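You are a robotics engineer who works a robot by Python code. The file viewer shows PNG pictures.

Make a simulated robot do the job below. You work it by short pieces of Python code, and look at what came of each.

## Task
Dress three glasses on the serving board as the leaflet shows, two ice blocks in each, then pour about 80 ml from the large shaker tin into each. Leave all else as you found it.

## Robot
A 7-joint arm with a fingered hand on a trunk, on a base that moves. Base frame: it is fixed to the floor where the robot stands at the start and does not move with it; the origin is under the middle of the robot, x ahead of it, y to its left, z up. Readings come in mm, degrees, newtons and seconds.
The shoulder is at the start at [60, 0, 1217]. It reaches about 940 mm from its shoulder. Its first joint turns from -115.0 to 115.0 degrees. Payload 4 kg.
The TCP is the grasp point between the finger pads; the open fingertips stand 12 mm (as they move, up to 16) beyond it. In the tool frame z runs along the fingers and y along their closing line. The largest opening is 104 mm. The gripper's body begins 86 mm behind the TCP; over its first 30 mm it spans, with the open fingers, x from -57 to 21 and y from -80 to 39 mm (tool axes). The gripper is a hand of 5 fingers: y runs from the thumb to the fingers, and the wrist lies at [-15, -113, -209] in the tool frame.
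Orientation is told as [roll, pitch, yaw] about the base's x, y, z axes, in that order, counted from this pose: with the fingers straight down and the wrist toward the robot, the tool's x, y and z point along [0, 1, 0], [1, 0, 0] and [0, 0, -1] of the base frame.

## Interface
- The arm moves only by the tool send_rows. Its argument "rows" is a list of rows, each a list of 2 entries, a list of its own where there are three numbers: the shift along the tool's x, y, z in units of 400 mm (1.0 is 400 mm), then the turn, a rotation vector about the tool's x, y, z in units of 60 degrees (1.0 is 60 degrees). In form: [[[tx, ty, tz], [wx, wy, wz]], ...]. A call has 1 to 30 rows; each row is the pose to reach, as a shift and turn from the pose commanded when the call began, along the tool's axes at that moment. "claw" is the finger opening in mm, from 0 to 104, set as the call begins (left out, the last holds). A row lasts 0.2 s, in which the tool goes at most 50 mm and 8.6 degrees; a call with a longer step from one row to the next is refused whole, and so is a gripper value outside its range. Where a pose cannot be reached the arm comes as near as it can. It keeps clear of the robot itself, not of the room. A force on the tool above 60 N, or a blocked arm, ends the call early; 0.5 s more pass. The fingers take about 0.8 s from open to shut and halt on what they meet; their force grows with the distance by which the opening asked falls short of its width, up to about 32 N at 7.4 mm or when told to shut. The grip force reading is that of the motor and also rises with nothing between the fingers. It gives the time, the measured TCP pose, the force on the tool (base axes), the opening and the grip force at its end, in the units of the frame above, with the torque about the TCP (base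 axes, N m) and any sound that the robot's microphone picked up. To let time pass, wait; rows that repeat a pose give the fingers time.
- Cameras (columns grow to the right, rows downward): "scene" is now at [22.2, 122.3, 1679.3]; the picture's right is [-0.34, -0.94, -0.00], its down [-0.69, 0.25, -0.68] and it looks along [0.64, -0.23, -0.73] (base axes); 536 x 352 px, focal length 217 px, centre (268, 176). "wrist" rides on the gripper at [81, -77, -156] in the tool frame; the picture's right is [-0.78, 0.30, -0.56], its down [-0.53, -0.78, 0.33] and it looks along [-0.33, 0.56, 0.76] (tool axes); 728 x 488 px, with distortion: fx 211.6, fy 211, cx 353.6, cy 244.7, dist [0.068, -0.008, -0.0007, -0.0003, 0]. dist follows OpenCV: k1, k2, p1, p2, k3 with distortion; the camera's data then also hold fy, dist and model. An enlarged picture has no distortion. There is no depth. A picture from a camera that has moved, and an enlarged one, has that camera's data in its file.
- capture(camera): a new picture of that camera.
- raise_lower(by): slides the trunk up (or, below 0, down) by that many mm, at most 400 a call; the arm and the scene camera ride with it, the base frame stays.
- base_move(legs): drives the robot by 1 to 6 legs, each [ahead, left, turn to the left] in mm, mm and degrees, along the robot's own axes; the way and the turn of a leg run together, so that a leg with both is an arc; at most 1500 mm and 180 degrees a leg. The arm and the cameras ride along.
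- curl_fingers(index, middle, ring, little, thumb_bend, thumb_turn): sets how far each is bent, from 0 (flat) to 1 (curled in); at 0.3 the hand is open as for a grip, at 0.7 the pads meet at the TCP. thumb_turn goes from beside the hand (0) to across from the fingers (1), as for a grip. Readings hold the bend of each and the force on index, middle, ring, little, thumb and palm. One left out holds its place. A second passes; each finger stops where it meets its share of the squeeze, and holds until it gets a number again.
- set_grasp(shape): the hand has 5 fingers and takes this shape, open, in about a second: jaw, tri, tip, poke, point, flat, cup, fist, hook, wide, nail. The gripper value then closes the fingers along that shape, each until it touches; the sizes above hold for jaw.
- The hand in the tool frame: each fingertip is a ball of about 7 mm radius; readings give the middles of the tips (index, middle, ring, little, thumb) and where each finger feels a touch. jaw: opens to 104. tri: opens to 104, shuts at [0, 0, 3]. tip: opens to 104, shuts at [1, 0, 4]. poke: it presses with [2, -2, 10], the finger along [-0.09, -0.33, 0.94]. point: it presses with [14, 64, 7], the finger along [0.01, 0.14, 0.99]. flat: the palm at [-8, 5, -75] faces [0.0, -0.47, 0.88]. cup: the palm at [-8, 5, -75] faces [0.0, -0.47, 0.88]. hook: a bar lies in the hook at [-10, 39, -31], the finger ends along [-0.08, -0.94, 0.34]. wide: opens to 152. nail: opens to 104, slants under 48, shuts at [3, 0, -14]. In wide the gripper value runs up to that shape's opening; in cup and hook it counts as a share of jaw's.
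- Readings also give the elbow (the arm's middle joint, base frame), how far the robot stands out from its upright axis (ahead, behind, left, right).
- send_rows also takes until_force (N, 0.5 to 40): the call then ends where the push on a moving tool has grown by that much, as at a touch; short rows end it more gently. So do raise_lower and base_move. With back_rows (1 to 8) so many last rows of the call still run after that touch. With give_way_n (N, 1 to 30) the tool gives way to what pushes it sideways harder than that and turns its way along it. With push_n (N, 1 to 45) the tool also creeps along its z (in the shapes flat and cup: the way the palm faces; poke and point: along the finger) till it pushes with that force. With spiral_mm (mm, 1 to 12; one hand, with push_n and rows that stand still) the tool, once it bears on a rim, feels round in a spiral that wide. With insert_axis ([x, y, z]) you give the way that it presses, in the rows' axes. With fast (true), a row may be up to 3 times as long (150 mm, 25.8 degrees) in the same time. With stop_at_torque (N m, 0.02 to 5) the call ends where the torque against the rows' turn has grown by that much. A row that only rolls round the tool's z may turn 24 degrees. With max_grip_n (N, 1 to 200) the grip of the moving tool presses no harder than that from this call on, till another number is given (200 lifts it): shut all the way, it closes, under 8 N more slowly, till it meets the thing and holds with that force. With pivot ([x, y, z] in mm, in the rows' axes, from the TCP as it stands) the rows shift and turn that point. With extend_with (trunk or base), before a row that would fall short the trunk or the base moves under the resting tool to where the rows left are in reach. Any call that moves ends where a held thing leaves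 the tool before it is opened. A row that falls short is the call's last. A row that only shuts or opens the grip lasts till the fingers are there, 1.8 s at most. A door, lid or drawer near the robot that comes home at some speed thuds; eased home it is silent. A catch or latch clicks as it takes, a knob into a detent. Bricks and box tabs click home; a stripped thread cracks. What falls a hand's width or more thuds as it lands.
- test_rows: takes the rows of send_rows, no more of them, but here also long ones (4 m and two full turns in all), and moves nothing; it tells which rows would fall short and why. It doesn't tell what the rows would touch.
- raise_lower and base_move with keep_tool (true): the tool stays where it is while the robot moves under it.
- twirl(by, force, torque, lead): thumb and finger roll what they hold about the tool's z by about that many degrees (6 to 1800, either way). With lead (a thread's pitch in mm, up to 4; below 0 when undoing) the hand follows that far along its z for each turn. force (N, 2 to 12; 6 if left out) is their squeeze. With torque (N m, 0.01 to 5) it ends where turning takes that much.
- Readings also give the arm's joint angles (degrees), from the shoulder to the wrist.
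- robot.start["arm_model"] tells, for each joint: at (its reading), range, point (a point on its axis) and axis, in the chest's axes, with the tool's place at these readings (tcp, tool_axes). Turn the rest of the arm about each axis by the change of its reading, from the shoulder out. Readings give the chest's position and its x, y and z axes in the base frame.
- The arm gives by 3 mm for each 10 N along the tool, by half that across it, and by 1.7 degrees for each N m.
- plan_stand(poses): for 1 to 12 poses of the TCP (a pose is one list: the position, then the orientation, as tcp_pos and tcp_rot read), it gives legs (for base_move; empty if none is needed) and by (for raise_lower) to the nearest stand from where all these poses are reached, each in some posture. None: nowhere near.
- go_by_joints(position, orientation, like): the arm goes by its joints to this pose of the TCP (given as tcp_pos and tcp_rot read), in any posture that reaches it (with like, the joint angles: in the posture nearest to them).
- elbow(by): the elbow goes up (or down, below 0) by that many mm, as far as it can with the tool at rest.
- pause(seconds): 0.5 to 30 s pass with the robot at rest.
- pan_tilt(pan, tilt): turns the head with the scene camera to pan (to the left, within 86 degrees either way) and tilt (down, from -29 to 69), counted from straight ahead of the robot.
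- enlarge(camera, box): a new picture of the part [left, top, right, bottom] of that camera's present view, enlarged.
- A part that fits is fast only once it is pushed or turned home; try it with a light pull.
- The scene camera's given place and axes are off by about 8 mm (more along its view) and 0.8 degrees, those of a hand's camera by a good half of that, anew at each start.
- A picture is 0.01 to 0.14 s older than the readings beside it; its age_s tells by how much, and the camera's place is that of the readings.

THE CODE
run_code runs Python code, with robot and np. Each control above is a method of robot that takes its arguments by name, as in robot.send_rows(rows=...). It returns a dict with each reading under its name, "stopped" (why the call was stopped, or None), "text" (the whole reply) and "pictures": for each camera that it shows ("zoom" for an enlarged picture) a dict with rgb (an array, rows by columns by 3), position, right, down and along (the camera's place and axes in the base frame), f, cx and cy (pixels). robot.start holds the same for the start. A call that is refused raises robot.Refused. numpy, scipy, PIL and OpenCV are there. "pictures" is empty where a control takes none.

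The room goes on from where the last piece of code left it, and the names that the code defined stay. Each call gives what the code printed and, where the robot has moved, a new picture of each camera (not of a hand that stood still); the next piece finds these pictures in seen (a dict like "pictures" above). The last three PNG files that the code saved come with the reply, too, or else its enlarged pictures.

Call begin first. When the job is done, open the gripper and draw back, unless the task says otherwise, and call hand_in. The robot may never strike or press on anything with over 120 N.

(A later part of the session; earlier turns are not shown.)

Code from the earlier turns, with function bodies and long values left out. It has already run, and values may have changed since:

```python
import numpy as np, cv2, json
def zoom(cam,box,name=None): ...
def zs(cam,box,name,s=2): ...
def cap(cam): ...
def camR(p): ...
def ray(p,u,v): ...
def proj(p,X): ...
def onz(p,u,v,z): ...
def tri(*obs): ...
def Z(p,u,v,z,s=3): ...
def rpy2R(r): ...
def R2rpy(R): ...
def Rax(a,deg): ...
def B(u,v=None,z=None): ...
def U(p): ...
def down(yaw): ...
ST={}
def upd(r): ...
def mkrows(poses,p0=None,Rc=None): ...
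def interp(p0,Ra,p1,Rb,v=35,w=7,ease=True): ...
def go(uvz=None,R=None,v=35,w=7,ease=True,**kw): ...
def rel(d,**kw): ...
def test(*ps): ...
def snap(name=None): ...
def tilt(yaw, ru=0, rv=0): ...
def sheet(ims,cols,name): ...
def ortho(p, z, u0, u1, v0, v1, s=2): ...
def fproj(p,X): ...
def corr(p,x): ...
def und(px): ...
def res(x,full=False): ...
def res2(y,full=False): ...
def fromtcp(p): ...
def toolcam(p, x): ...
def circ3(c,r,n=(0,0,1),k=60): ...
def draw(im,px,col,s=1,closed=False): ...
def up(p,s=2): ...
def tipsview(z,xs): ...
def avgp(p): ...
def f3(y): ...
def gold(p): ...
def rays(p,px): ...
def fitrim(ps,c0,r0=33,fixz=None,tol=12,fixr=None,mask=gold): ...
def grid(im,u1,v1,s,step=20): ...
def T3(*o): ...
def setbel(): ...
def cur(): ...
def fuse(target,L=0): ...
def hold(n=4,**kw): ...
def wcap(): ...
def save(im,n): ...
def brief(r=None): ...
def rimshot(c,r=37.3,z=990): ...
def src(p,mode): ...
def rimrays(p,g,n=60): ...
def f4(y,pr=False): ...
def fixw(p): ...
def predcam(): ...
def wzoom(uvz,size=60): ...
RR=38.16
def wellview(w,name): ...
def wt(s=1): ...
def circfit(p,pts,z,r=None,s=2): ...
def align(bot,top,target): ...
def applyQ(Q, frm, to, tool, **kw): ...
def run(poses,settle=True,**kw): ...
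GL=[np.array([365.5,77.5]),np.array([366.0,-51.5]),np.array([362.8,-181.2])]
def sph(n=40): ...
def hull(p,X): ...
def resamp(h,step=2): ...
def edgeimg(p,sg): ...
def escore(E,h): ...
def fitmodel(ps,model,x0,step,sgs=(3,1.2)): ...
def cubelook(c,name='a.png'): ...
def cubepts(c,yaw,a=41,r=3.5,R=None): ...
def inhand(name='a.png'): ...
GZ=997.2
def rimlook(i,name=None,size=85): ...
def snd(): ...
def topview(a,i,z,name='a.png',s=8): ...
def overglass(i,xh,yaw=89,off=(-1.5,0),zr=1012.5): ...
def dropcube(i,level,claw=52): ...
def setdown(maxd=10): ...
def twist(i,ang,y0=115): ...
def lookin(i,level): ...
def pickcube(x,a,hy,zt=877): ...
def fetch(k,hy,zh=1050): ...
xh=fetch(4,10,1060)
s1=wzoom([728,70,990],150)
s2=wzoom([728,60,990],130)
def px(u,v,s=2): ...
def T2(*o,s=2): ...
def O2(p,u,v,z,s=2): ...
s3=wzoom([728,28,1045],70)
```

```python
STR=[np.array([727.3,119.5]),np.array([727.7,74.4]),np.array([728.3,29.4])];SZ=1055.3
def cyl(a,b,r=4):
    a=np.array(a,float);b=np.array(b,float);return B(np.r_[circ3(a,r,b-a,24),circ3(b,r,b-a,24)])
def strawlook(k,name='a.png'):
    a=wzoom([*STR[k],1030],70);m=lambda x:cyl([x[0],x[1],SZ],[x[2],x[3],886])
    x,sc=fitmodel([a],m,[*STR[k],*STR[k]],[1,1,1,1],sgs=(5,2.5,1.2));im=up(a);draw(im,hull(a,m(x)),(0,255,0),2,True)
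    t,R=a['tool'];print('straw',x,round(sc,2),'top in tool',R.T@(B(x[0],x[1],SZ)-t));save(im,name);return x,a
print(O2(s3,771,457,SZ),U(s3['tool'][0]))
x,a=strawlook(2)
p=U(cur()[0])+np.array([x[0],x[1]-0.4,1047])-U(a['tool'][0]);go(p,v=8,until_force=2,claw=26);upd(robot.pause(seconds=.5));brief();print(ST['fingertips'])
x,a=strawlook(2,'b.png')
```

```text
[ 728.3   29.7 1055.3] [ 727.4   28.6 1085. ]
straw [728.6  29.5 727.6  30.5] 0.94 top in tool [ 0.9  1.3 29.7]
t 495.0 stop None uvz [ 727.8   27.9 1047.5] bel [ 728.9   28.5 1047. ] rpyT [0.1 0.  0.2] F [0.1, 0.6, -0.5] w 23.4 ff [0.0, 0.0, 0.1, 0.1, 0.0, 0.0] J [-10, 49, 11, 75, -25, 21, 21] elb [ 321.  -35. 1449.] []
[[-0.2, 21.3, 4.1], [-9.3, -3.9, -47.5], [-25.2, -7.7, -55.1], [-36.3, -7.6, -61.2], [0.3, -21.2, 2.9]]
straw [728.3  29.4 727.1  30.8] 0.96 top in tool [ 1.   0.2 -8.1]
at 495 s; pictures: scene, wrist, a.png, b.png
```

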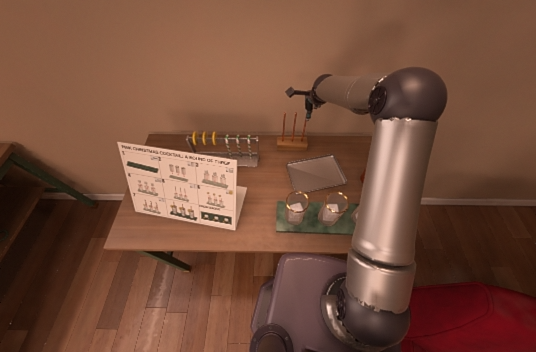

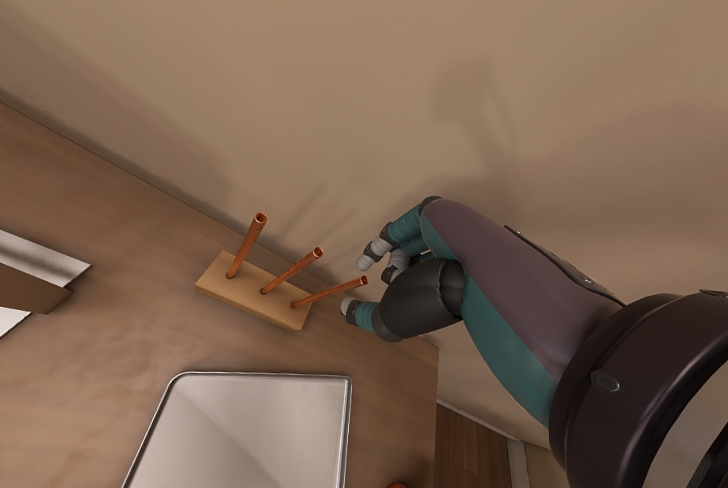

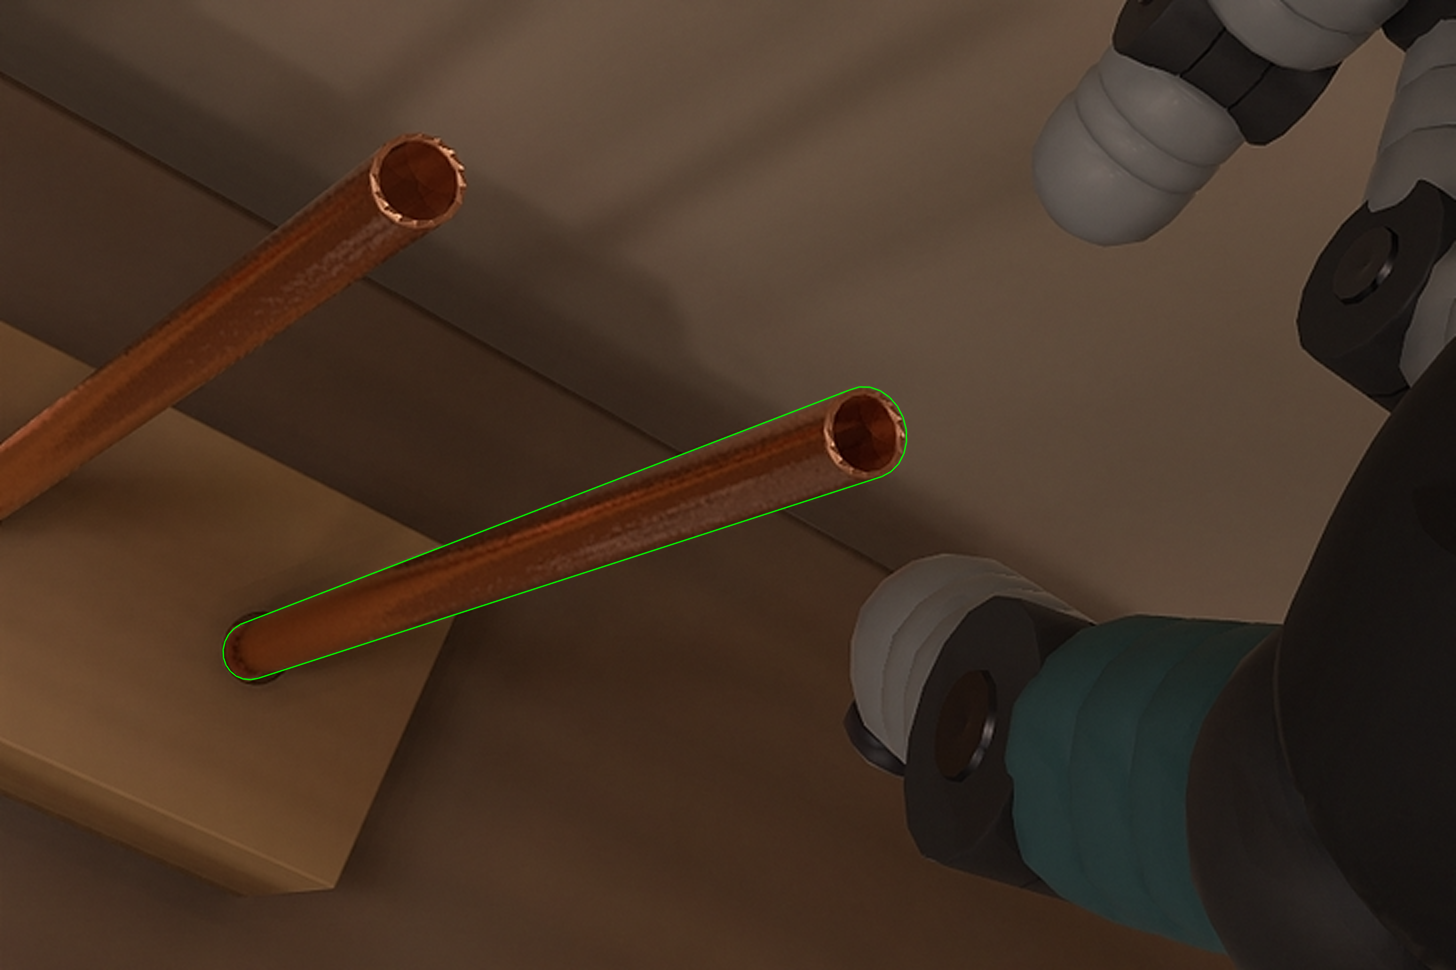

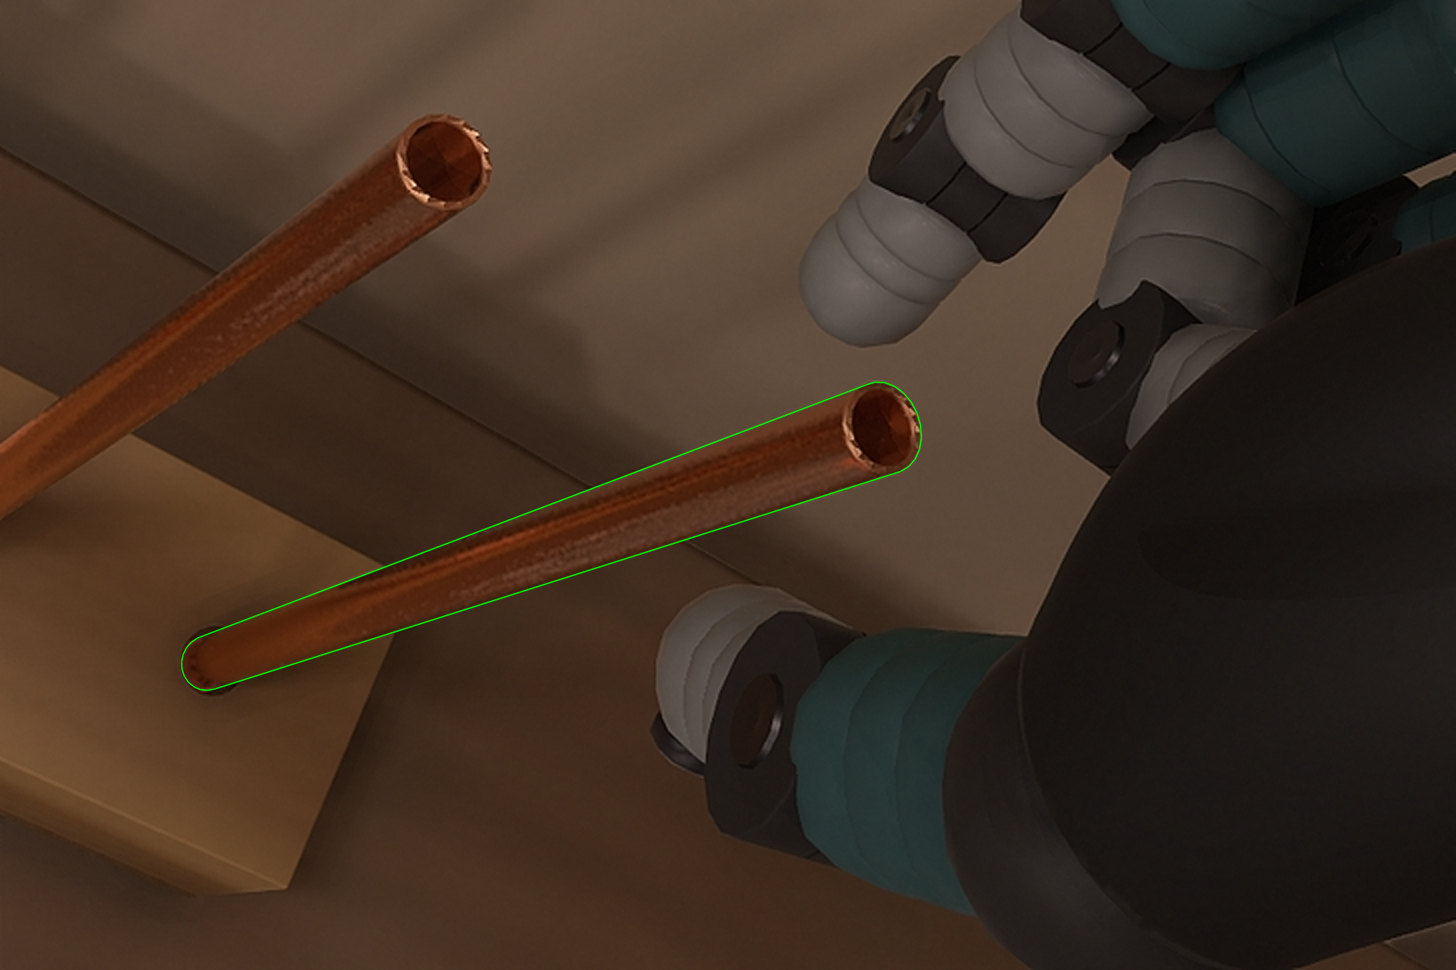

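```python
hold(8,claw=0,max_grip_n=5);brief();print(ST['fingertips'])
x,a=strawlook(2,'a.png')
if min(ST['finger forces'][0],ST['finger forces'][4])>2:
    r=rel([0,0,50],v=6,until_force=3);brief()
    t,R=cur();a=wzoom(U(t+R@[0,0,70]),95);save(up(a),'b.png')
```

```text
t 497.6 stop None uvz [ 727.9   27.8 1047.5] bel [ 728.9   28.5 1047. ] rpyT [0.1 0.  0.2] F [0.1, 0.0, 0.3] w 0.6 ff [3.3, 0.1, 0.0, 0.1, 3.2, 0.0] J [-10, 49, 11, 75, -25, 21, 21] elb [ 322.  -30. 1447.] ['touch: [[2.8, 2.6, 5.3], -, -, -, [2.1, -5.7, 2.4]]']
[[2.1, 7.9, 5.5], [-9.5, -4.0, -54.6], [-24.9, -6.5, -61.1], [-36.1, -6.6, -66.1], [-0.3, -10.4, 3.6]]
straw [728.   30.3 728.2  28.9] 0.9 top in tool [ 1.9 -0.2 -8.1]
t 501.3 stop None uvz [ 728.9   27.7 1097.3] bel [ 728.9   28.3 1097.1] rpyT [0.1 0.  0.2] F [0.4, 0.2, -0.4] w 0.6 ff [3.1, 0.1, 0.0, 0.0, 3.1, 0.0] J [-8, 45, 15, 73, -24, 27, 19] elb [ 307.  -39. 1465.] ['touch: [[2.3, 3.8, 5.6], -, -, -, [2.3, -4.0, 4.3]]']
at 501 s; pictures: scene, wrist, a.png, b.png
```

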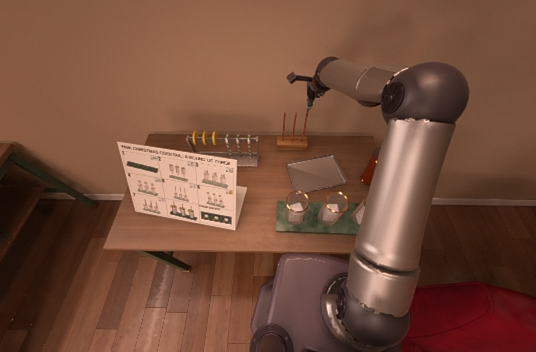

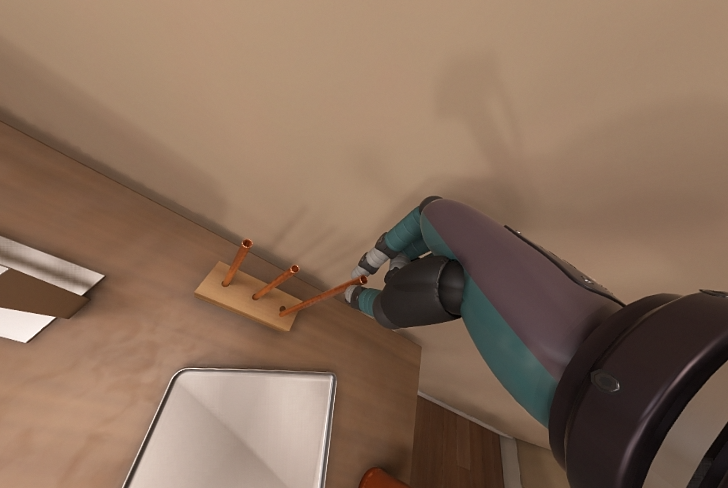

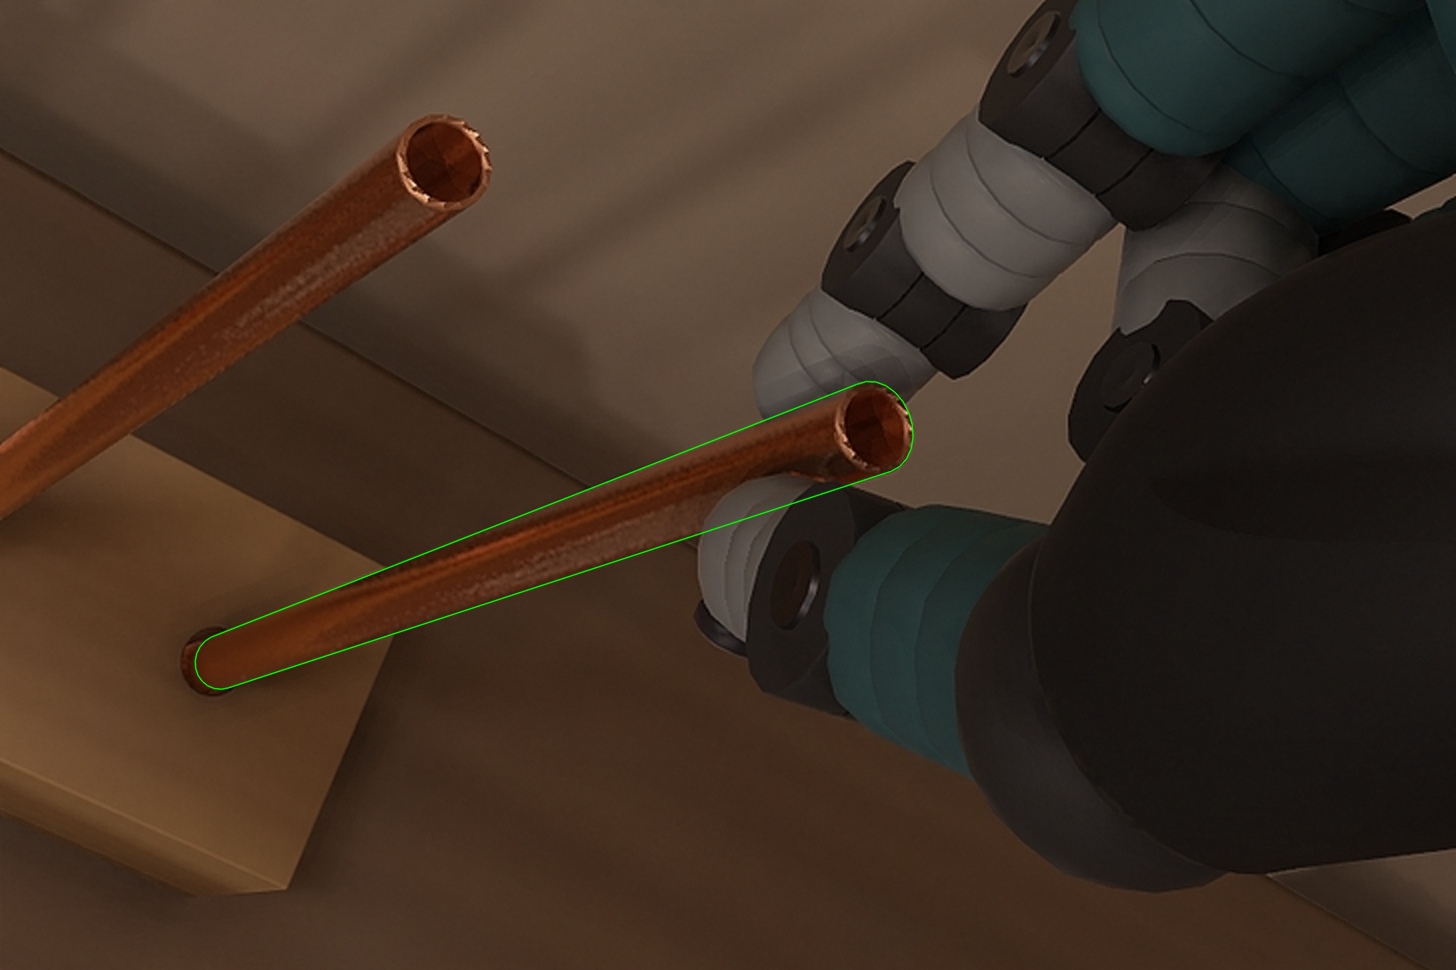

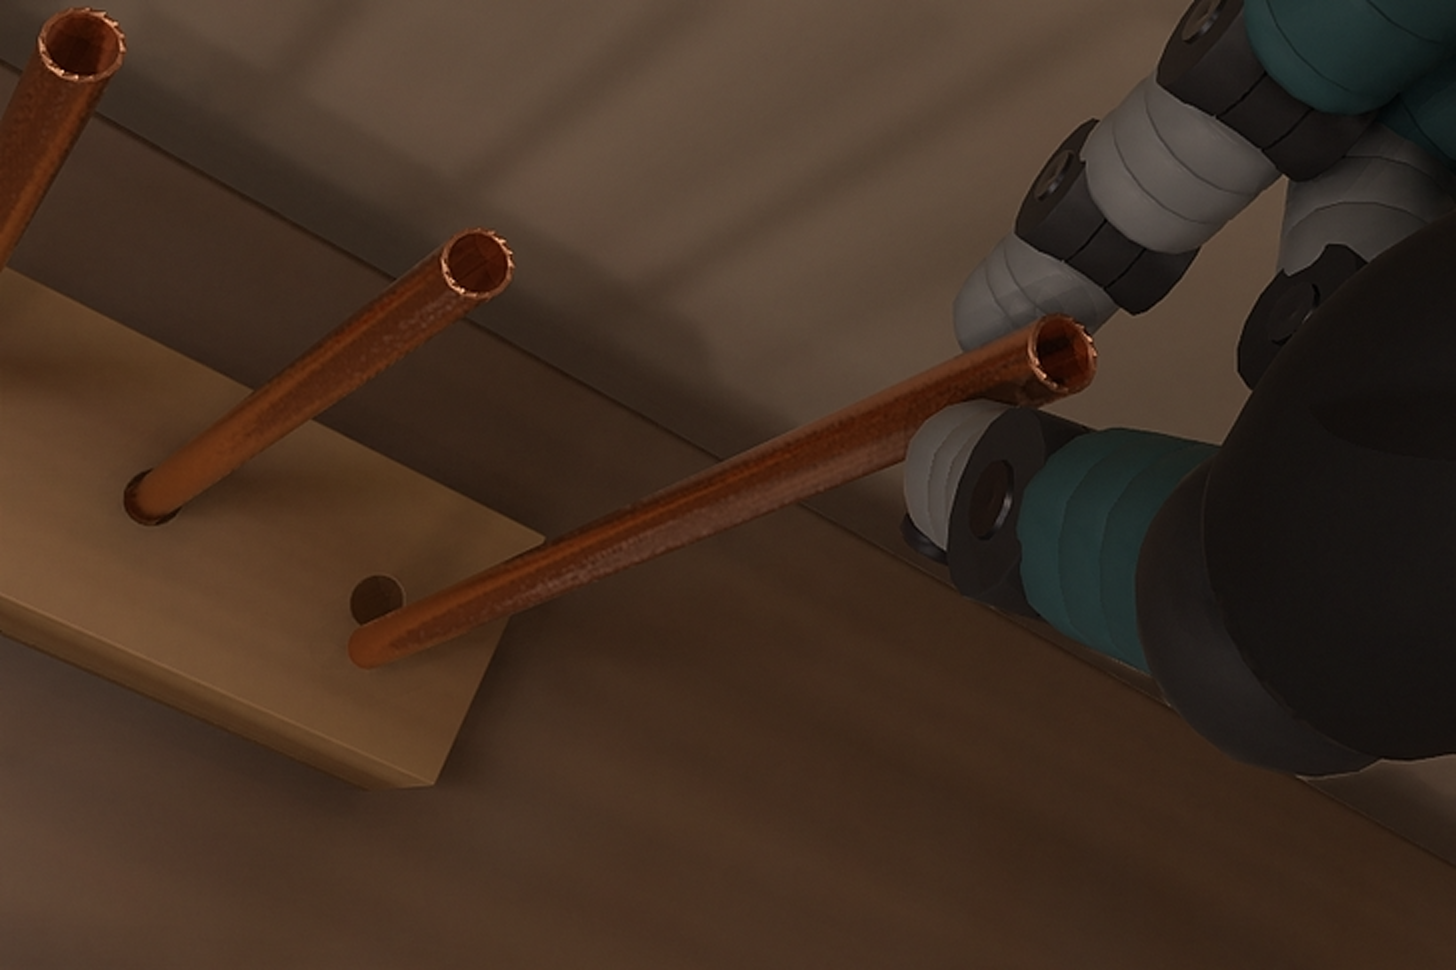

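```python
S5=zoom('scene',[255,95,345,155]);save(up(S5),'a.png');A5=a
```

```text
at 501 s; pictures: a.png
```

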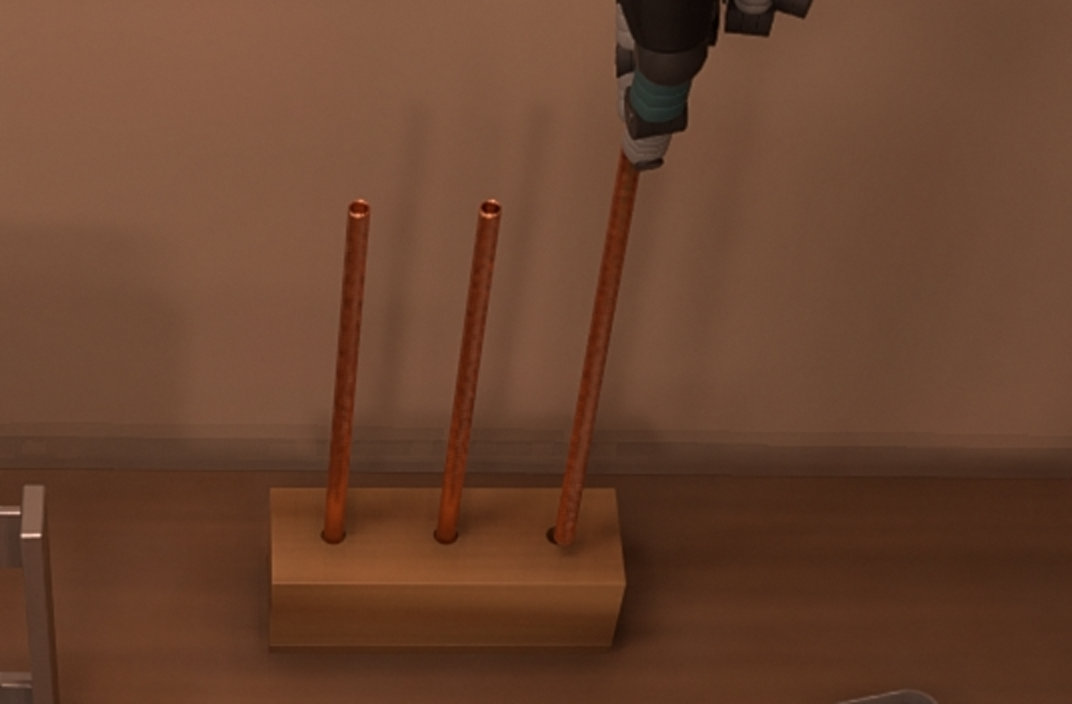

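```python
H3=B(728.1,29.6,885.8)
def shifted(p,X,ref,obs): q=fproj(p,X)[0];return (p,q[0]+(obs[0]-ref[0])/2,q[1]+(obs[1]-ref[1])/2)
X,e=tri(shifted(S5,H3,(558,535.5),(564,538)),shifted(A5,H3,(377,600),(370,648)));print(U(X),e)
top=O2(A5,1063,353,SZ+50);print(top,np.linalg.norm(U(X)-top))
```

```text
[718.  29. 896.] [0. 0.]
[ 728.8   30.3 1105.3] 209.59210828926217
at 501 s; pictures: none, as the robot has not moved
```

```python
print(test(([690,30,1150],down(0)),([560,60,1220],down(45)),([392,80,1222],down(80)),([392,80,1068],down(80))))
go([690,30,1150],down(0),v=20);go([560,60,1222],down(45),v=20);go([392,80,1222],down(80),v=20);brief()
def strawhand(x0,name='a.png'):
    t,R=cur();a=wzoom(U(t+R@[0,0,85]),125);t,R=a['tool']
    def ends(x):
        top=np.array([x[0],x[1],-8.2]);dz=np.sqrt(210**2-(x[2]-x[0])**2-(x[3]-x[1])**2);return U(t+R@top),U(t+R@np.array([x[2],x[3],-8.2+dz]))
    m=lambda x:cyl(*ends(x))
    E=edgeimg(a,2.5);cands=sorted([(escore(E,hull(a,m([x0[0],x0[1],x0[2]+i,x0[3]+j]))),i,j) for i in range(-14,15,2) for j in range(-14,15,2)])[-1]
    x,sc=fitmodel([a],m,[x0[0],x0[1],x0[2]+cands[1],x0[3]+cands[2]],[.5,.5,1,1],sgs=(2,1.0));im=up(a);draw(im,hull(a,m(x)),(0,255,0),2,True)
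    print('straw in tool',x,round(sc,2),'ends',*ends(x));return x,a,ends(x),im
xs_,a,en,im=strawhand([2,0,1,-10]);save(im,'a.png')
```

```text
every row is in reach
fingertips at the last pose, as now bent (base frame): [[360.0, 182.0, 1062.0], [370.0, 170.0, 1122.0], [386.0, 169.0, 1129.0], [397.0, 169.0, 1135.0], [362.0, 163.0, 1065.0]]
t 510.2 stop None uvz [ 390.7   78.7 1221.3] bel [ 391.7   79.7 1221.8] rpyT [ 0.3  0.4 80. ] F [-0.7, -0.6, 0.0] w 0.1 ff [3.7, 0.0, 0.0, 0.0, 3.6, 0.0] J [68, 28, 98, 112, 7, 57, -70] elb [  82. -178. 1527.] ['touch: [[1.7, 2.3, 5.0], -, -, -, [2.2, -5.4, 4.4]]']
straw in tool [ 2.5 -0.4 -0.  -9.3] 0.92 ends [ 388.9   79.4 1230.2] [ 388.9   69.3 1020.4]
at 510 s; pictures: scene, wrist, a.png
```

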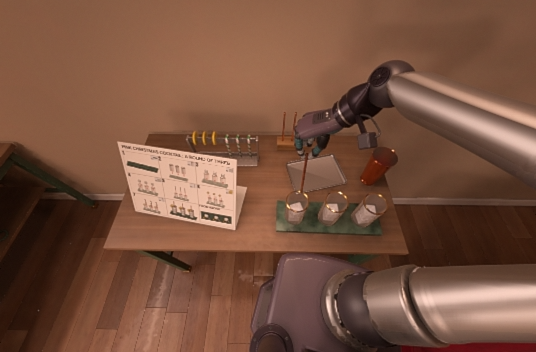

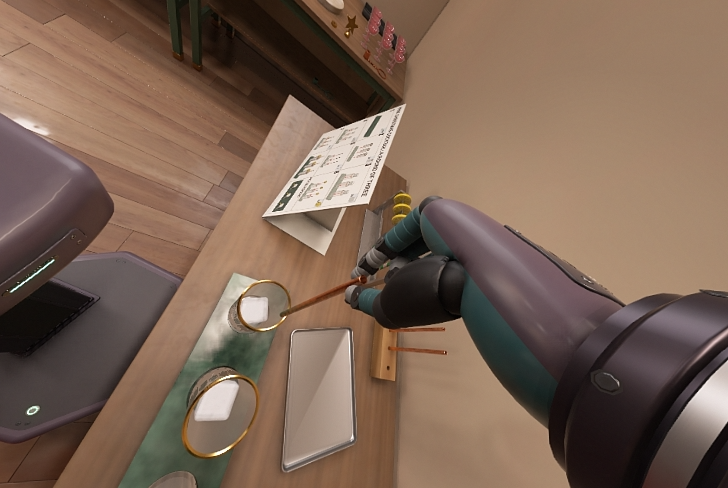

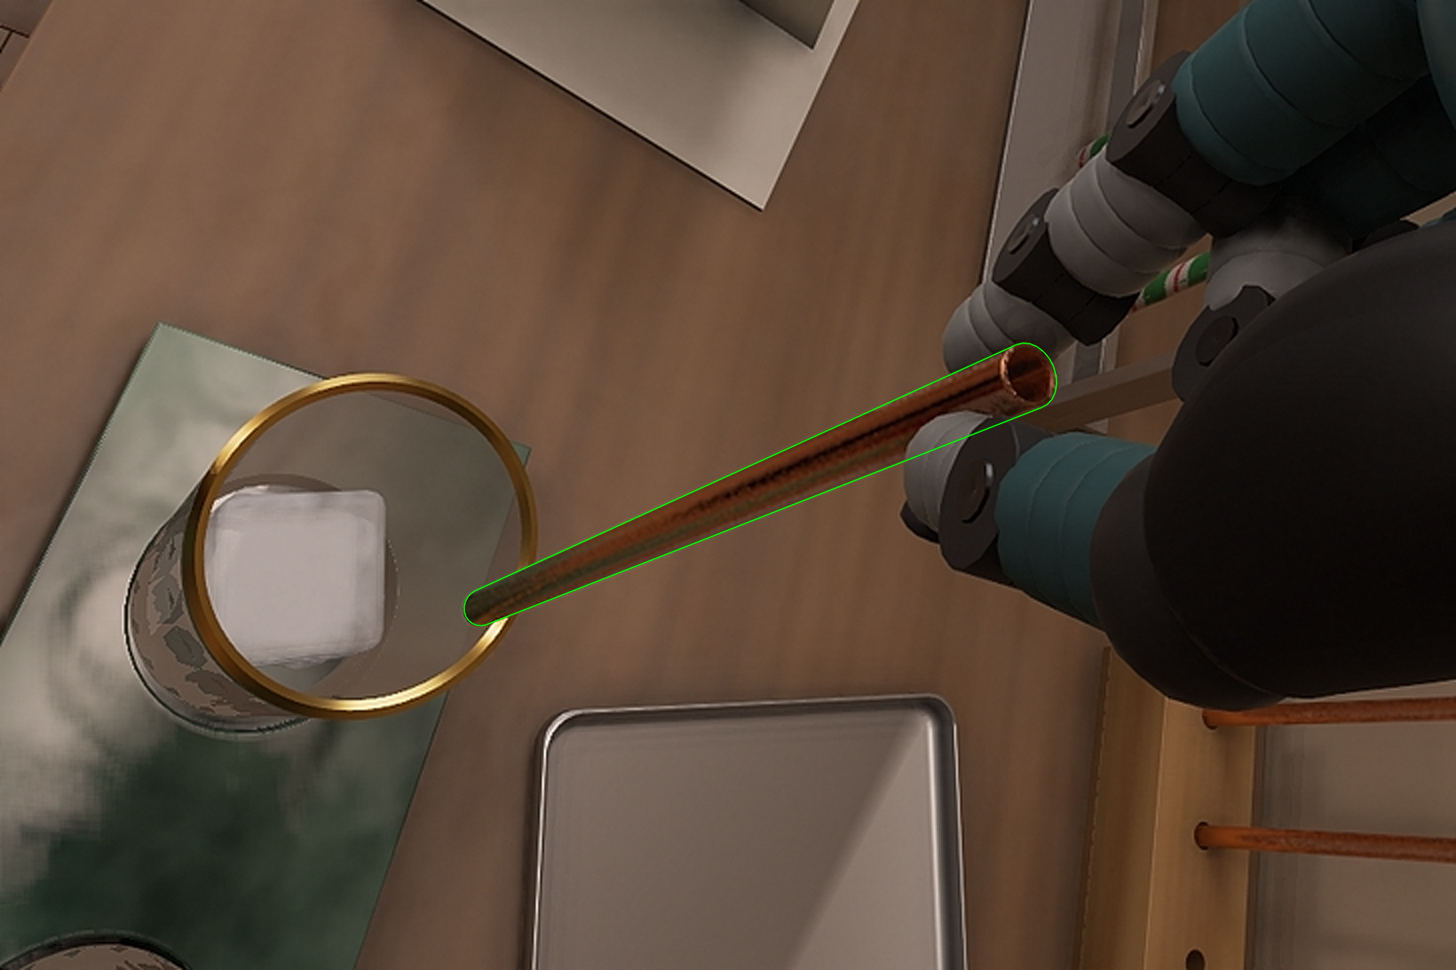

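```python
def strawaim(i,r,zb,x0,name=None,level=True):
    x,a,(top,bot),im=strawhand(x0)
    g=fitrim([a],[*GL[i],GZ],RR,fixz=GZ,fixr=RR,tol=6)[0];print('rim',g[:2],'foot rel',bot[:2]-g[:2],'top rel',top[:2]-g[:2])
    if name:save(im,name)
    if zb is None: return x,a,g,top,bot
    Q,f_,t_=align(bot,top,[g[0]+r,g[1]-0.5,zb])
    if not level:Q=np.eye(3)
    applyQ(Q,f_,t_,a['tool'],v=5,w=1);upd(robot.pause(seconds=.5));return x
xs_=strawaim(0,24,1012,xs_)
xs_=strawaim(0,24,962,xs_,'a.png');brief()
xs_,a,g,top,bot=strawaim(0,24,None,xs_,'b.png')
```

```text
straw in tool [ 2.4 -0.4 -0.  -9.2] 0.92 ends [ 388.9   79.4 1230.2] [ 388.9   69.4 1020.4]
rim [365.8  81.2] foot rel [ 23.1 -11.8] top rel [23.1 -1.8]
straw in tool [ 2.4 -0.2  1.8 -8.8] 0.91 ends [ 390.1   82.3 1222.2] [ 389.    83.  1012.2]
rim [366.3  80.5] foot rel [22.7  2.6] top rel [23.8  1.8]
t 516.6 stop None uvz [ 393.7   80.2 1164. ] bel [ 393.    79.6 1163.6] rpyT [ 0.2 -2.5 80. ] F [-0.3, -0.1, 0.0] w 2.6 ff [3.6, 0.0, 0.0, 0.0, 3.6, 0.0] J [61, 34, 88, 118, 5, 47, -74] elb [ 108. -205. 1510.] ['touch: [[3.5, 3.0, 3.8], -, -, -, [2.2, -4.1, 2.8]]']
straw in tool [  2.1   0.5   1.9 -11.1] 0.93 ends [ 391.4   80.  1172.1] [390.7  77.6 962.1]
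rim [366.   80.6] foot rel [24.7 -3. ] top rel [25.4 -0.5]
at 517 s; pictures: scene, wrist, a.png, b.png
```

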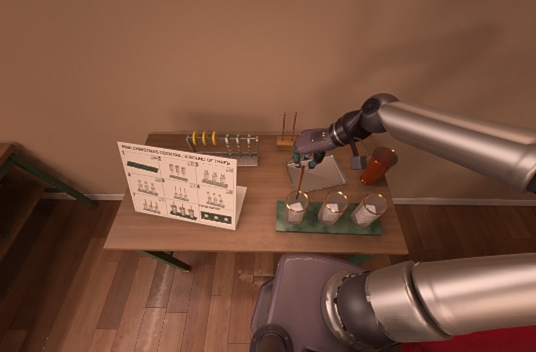

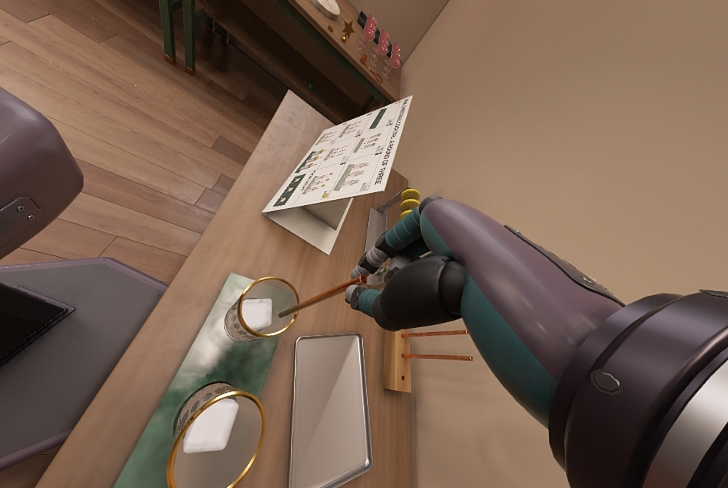

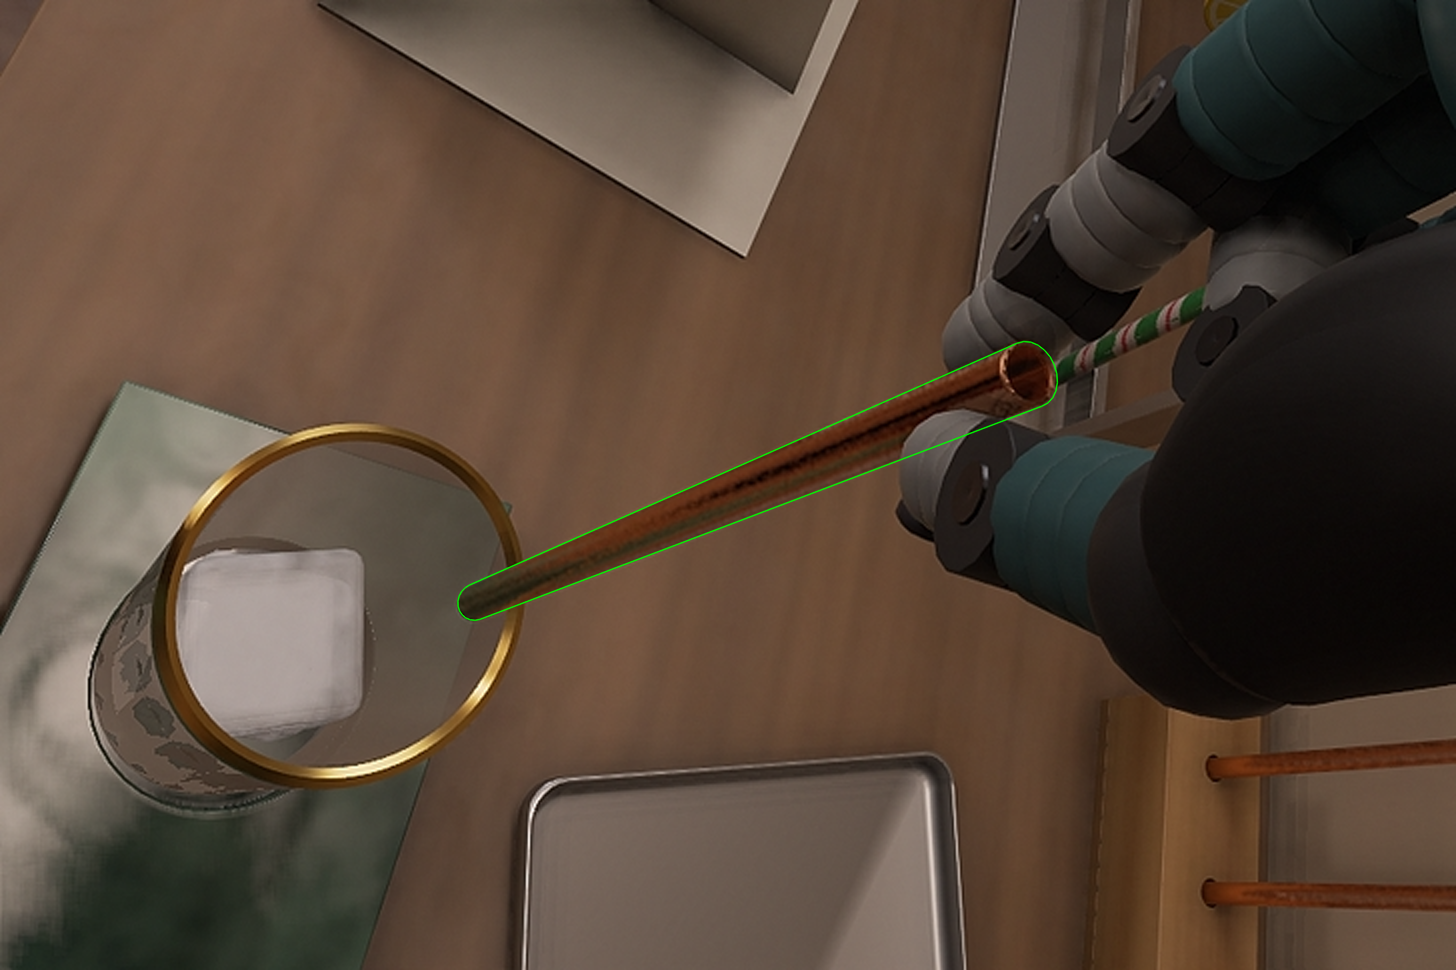

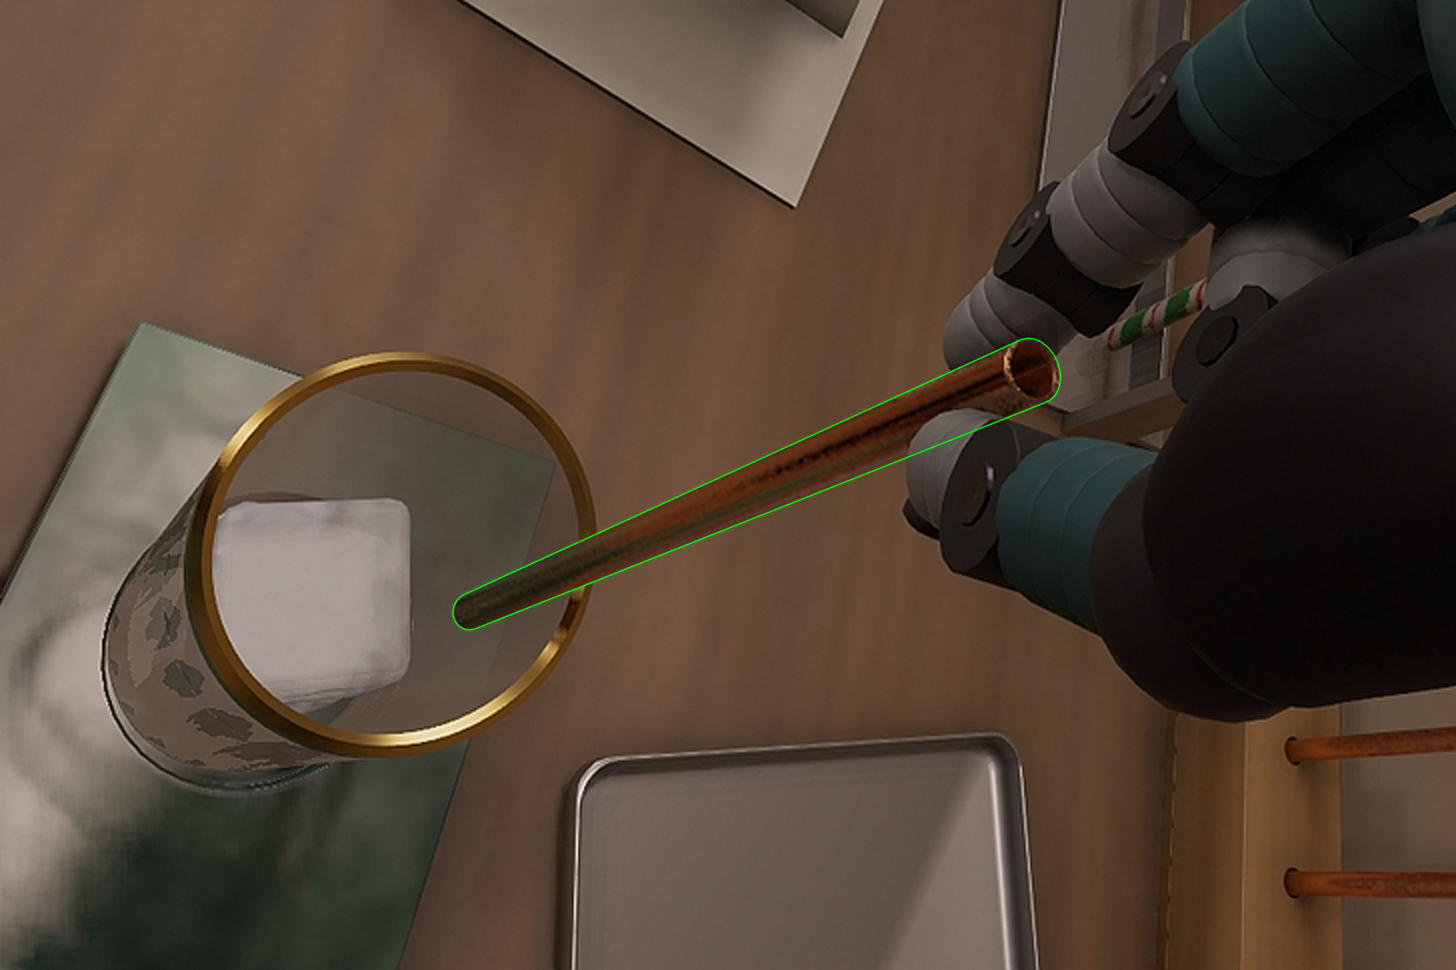

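```python
rel([0,1.5,-42],v=5,until_force=1.8);brief();xs_,a,g,top,bot=strawaim(0,24,None,xs_,'a.png')
if not ST['stopped']:
    rel([0,0,-45],v=5,until_force=1.8);brief()
    if not ST['stopped']: rel([0,0,-14],v=1.5,ease=False,until_force=1.5);brief()
xs_,a,g,top,bot=strawaim(0,24,None,xs_,'b.png')
```

```text
t 520.2 stop None uvz [ 392.9   82.1 1121.8] bel [ 392.9   81.3 1121.7] rpyT [ 0.2 -2.5 80.1] F [0.1, -0.7, 0.1] w 2.6 ff [3.5, 0.0, 0.1, 0.0, 3.5, 0.0] J [55, 37, 81, 121, 2, 40, -76] elb [ 133. -213. 1496.] ['touch: [[2.6, 2.9, 3.6], -, -, -, [2.6, -4.3, 3.4]]']
straw in tool [  2.4   0.3   0.6 -10.4] 0.95 ends [ 391.1   81.9 1129.9] [391.9  80.  919.9]
rim [365.1  80.7] foot rel [26.8 -0.7] top rel [25.9  1.2]
t 523.9 stop None uvz [ 392.4   82.2 1075.8] bel [ 392.9   81.5 1076.5] rpyT [ 0.2 -2.5 80. ] F [-1.0, -0.8, 0.3] w 2.6 ff [3.6, 0.0, 0.1, 0.0, 3.5, 0.1] J [50, 42, 73, 123, -2, 34, -77] elb [ 160. -226. 1480.] ['touch: [[3.5, 2.8, 4.2], -, -, -, [2.0, -5.9, 3.0]]']
STOPPED stopped in row 10: the force on the tool changed by as much as was asked; the commanded po
t 526.8 stop stopped in row 10: the force on the tool changed by as much as was asked; the commanded pose now lies on the row's line, as far along as the tool got uvz [ 393.2   80.2 1064.5] bel [ 393.2   80.2 1064.5] rpyT [ 0.2 -2.5 80. ] F [0.1, 0.6, -0.3] w 3.1 ff [3.7, 0.0, 0.1, 0.0, 3.8, 0.1] J [48, 43, 71, 123, -3, 32, -78] elb [ 168. -228. 1471.] ['touch: [[3.1, 2.7, 4.1], -, -, -, [2.3, -4.0, 2.9]]']
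straw in tool [  2.7   0.  -14.7   7.1] 0.93 ends [ 390.7   80.4 1072.2] [410.1  93.4 863.5]
rim [365.2  81.1] foot rel [44.9 12.3] top rel [25.5 -0.7]
at 527 s; pictures: scene, wrist, a.png, b.png
```

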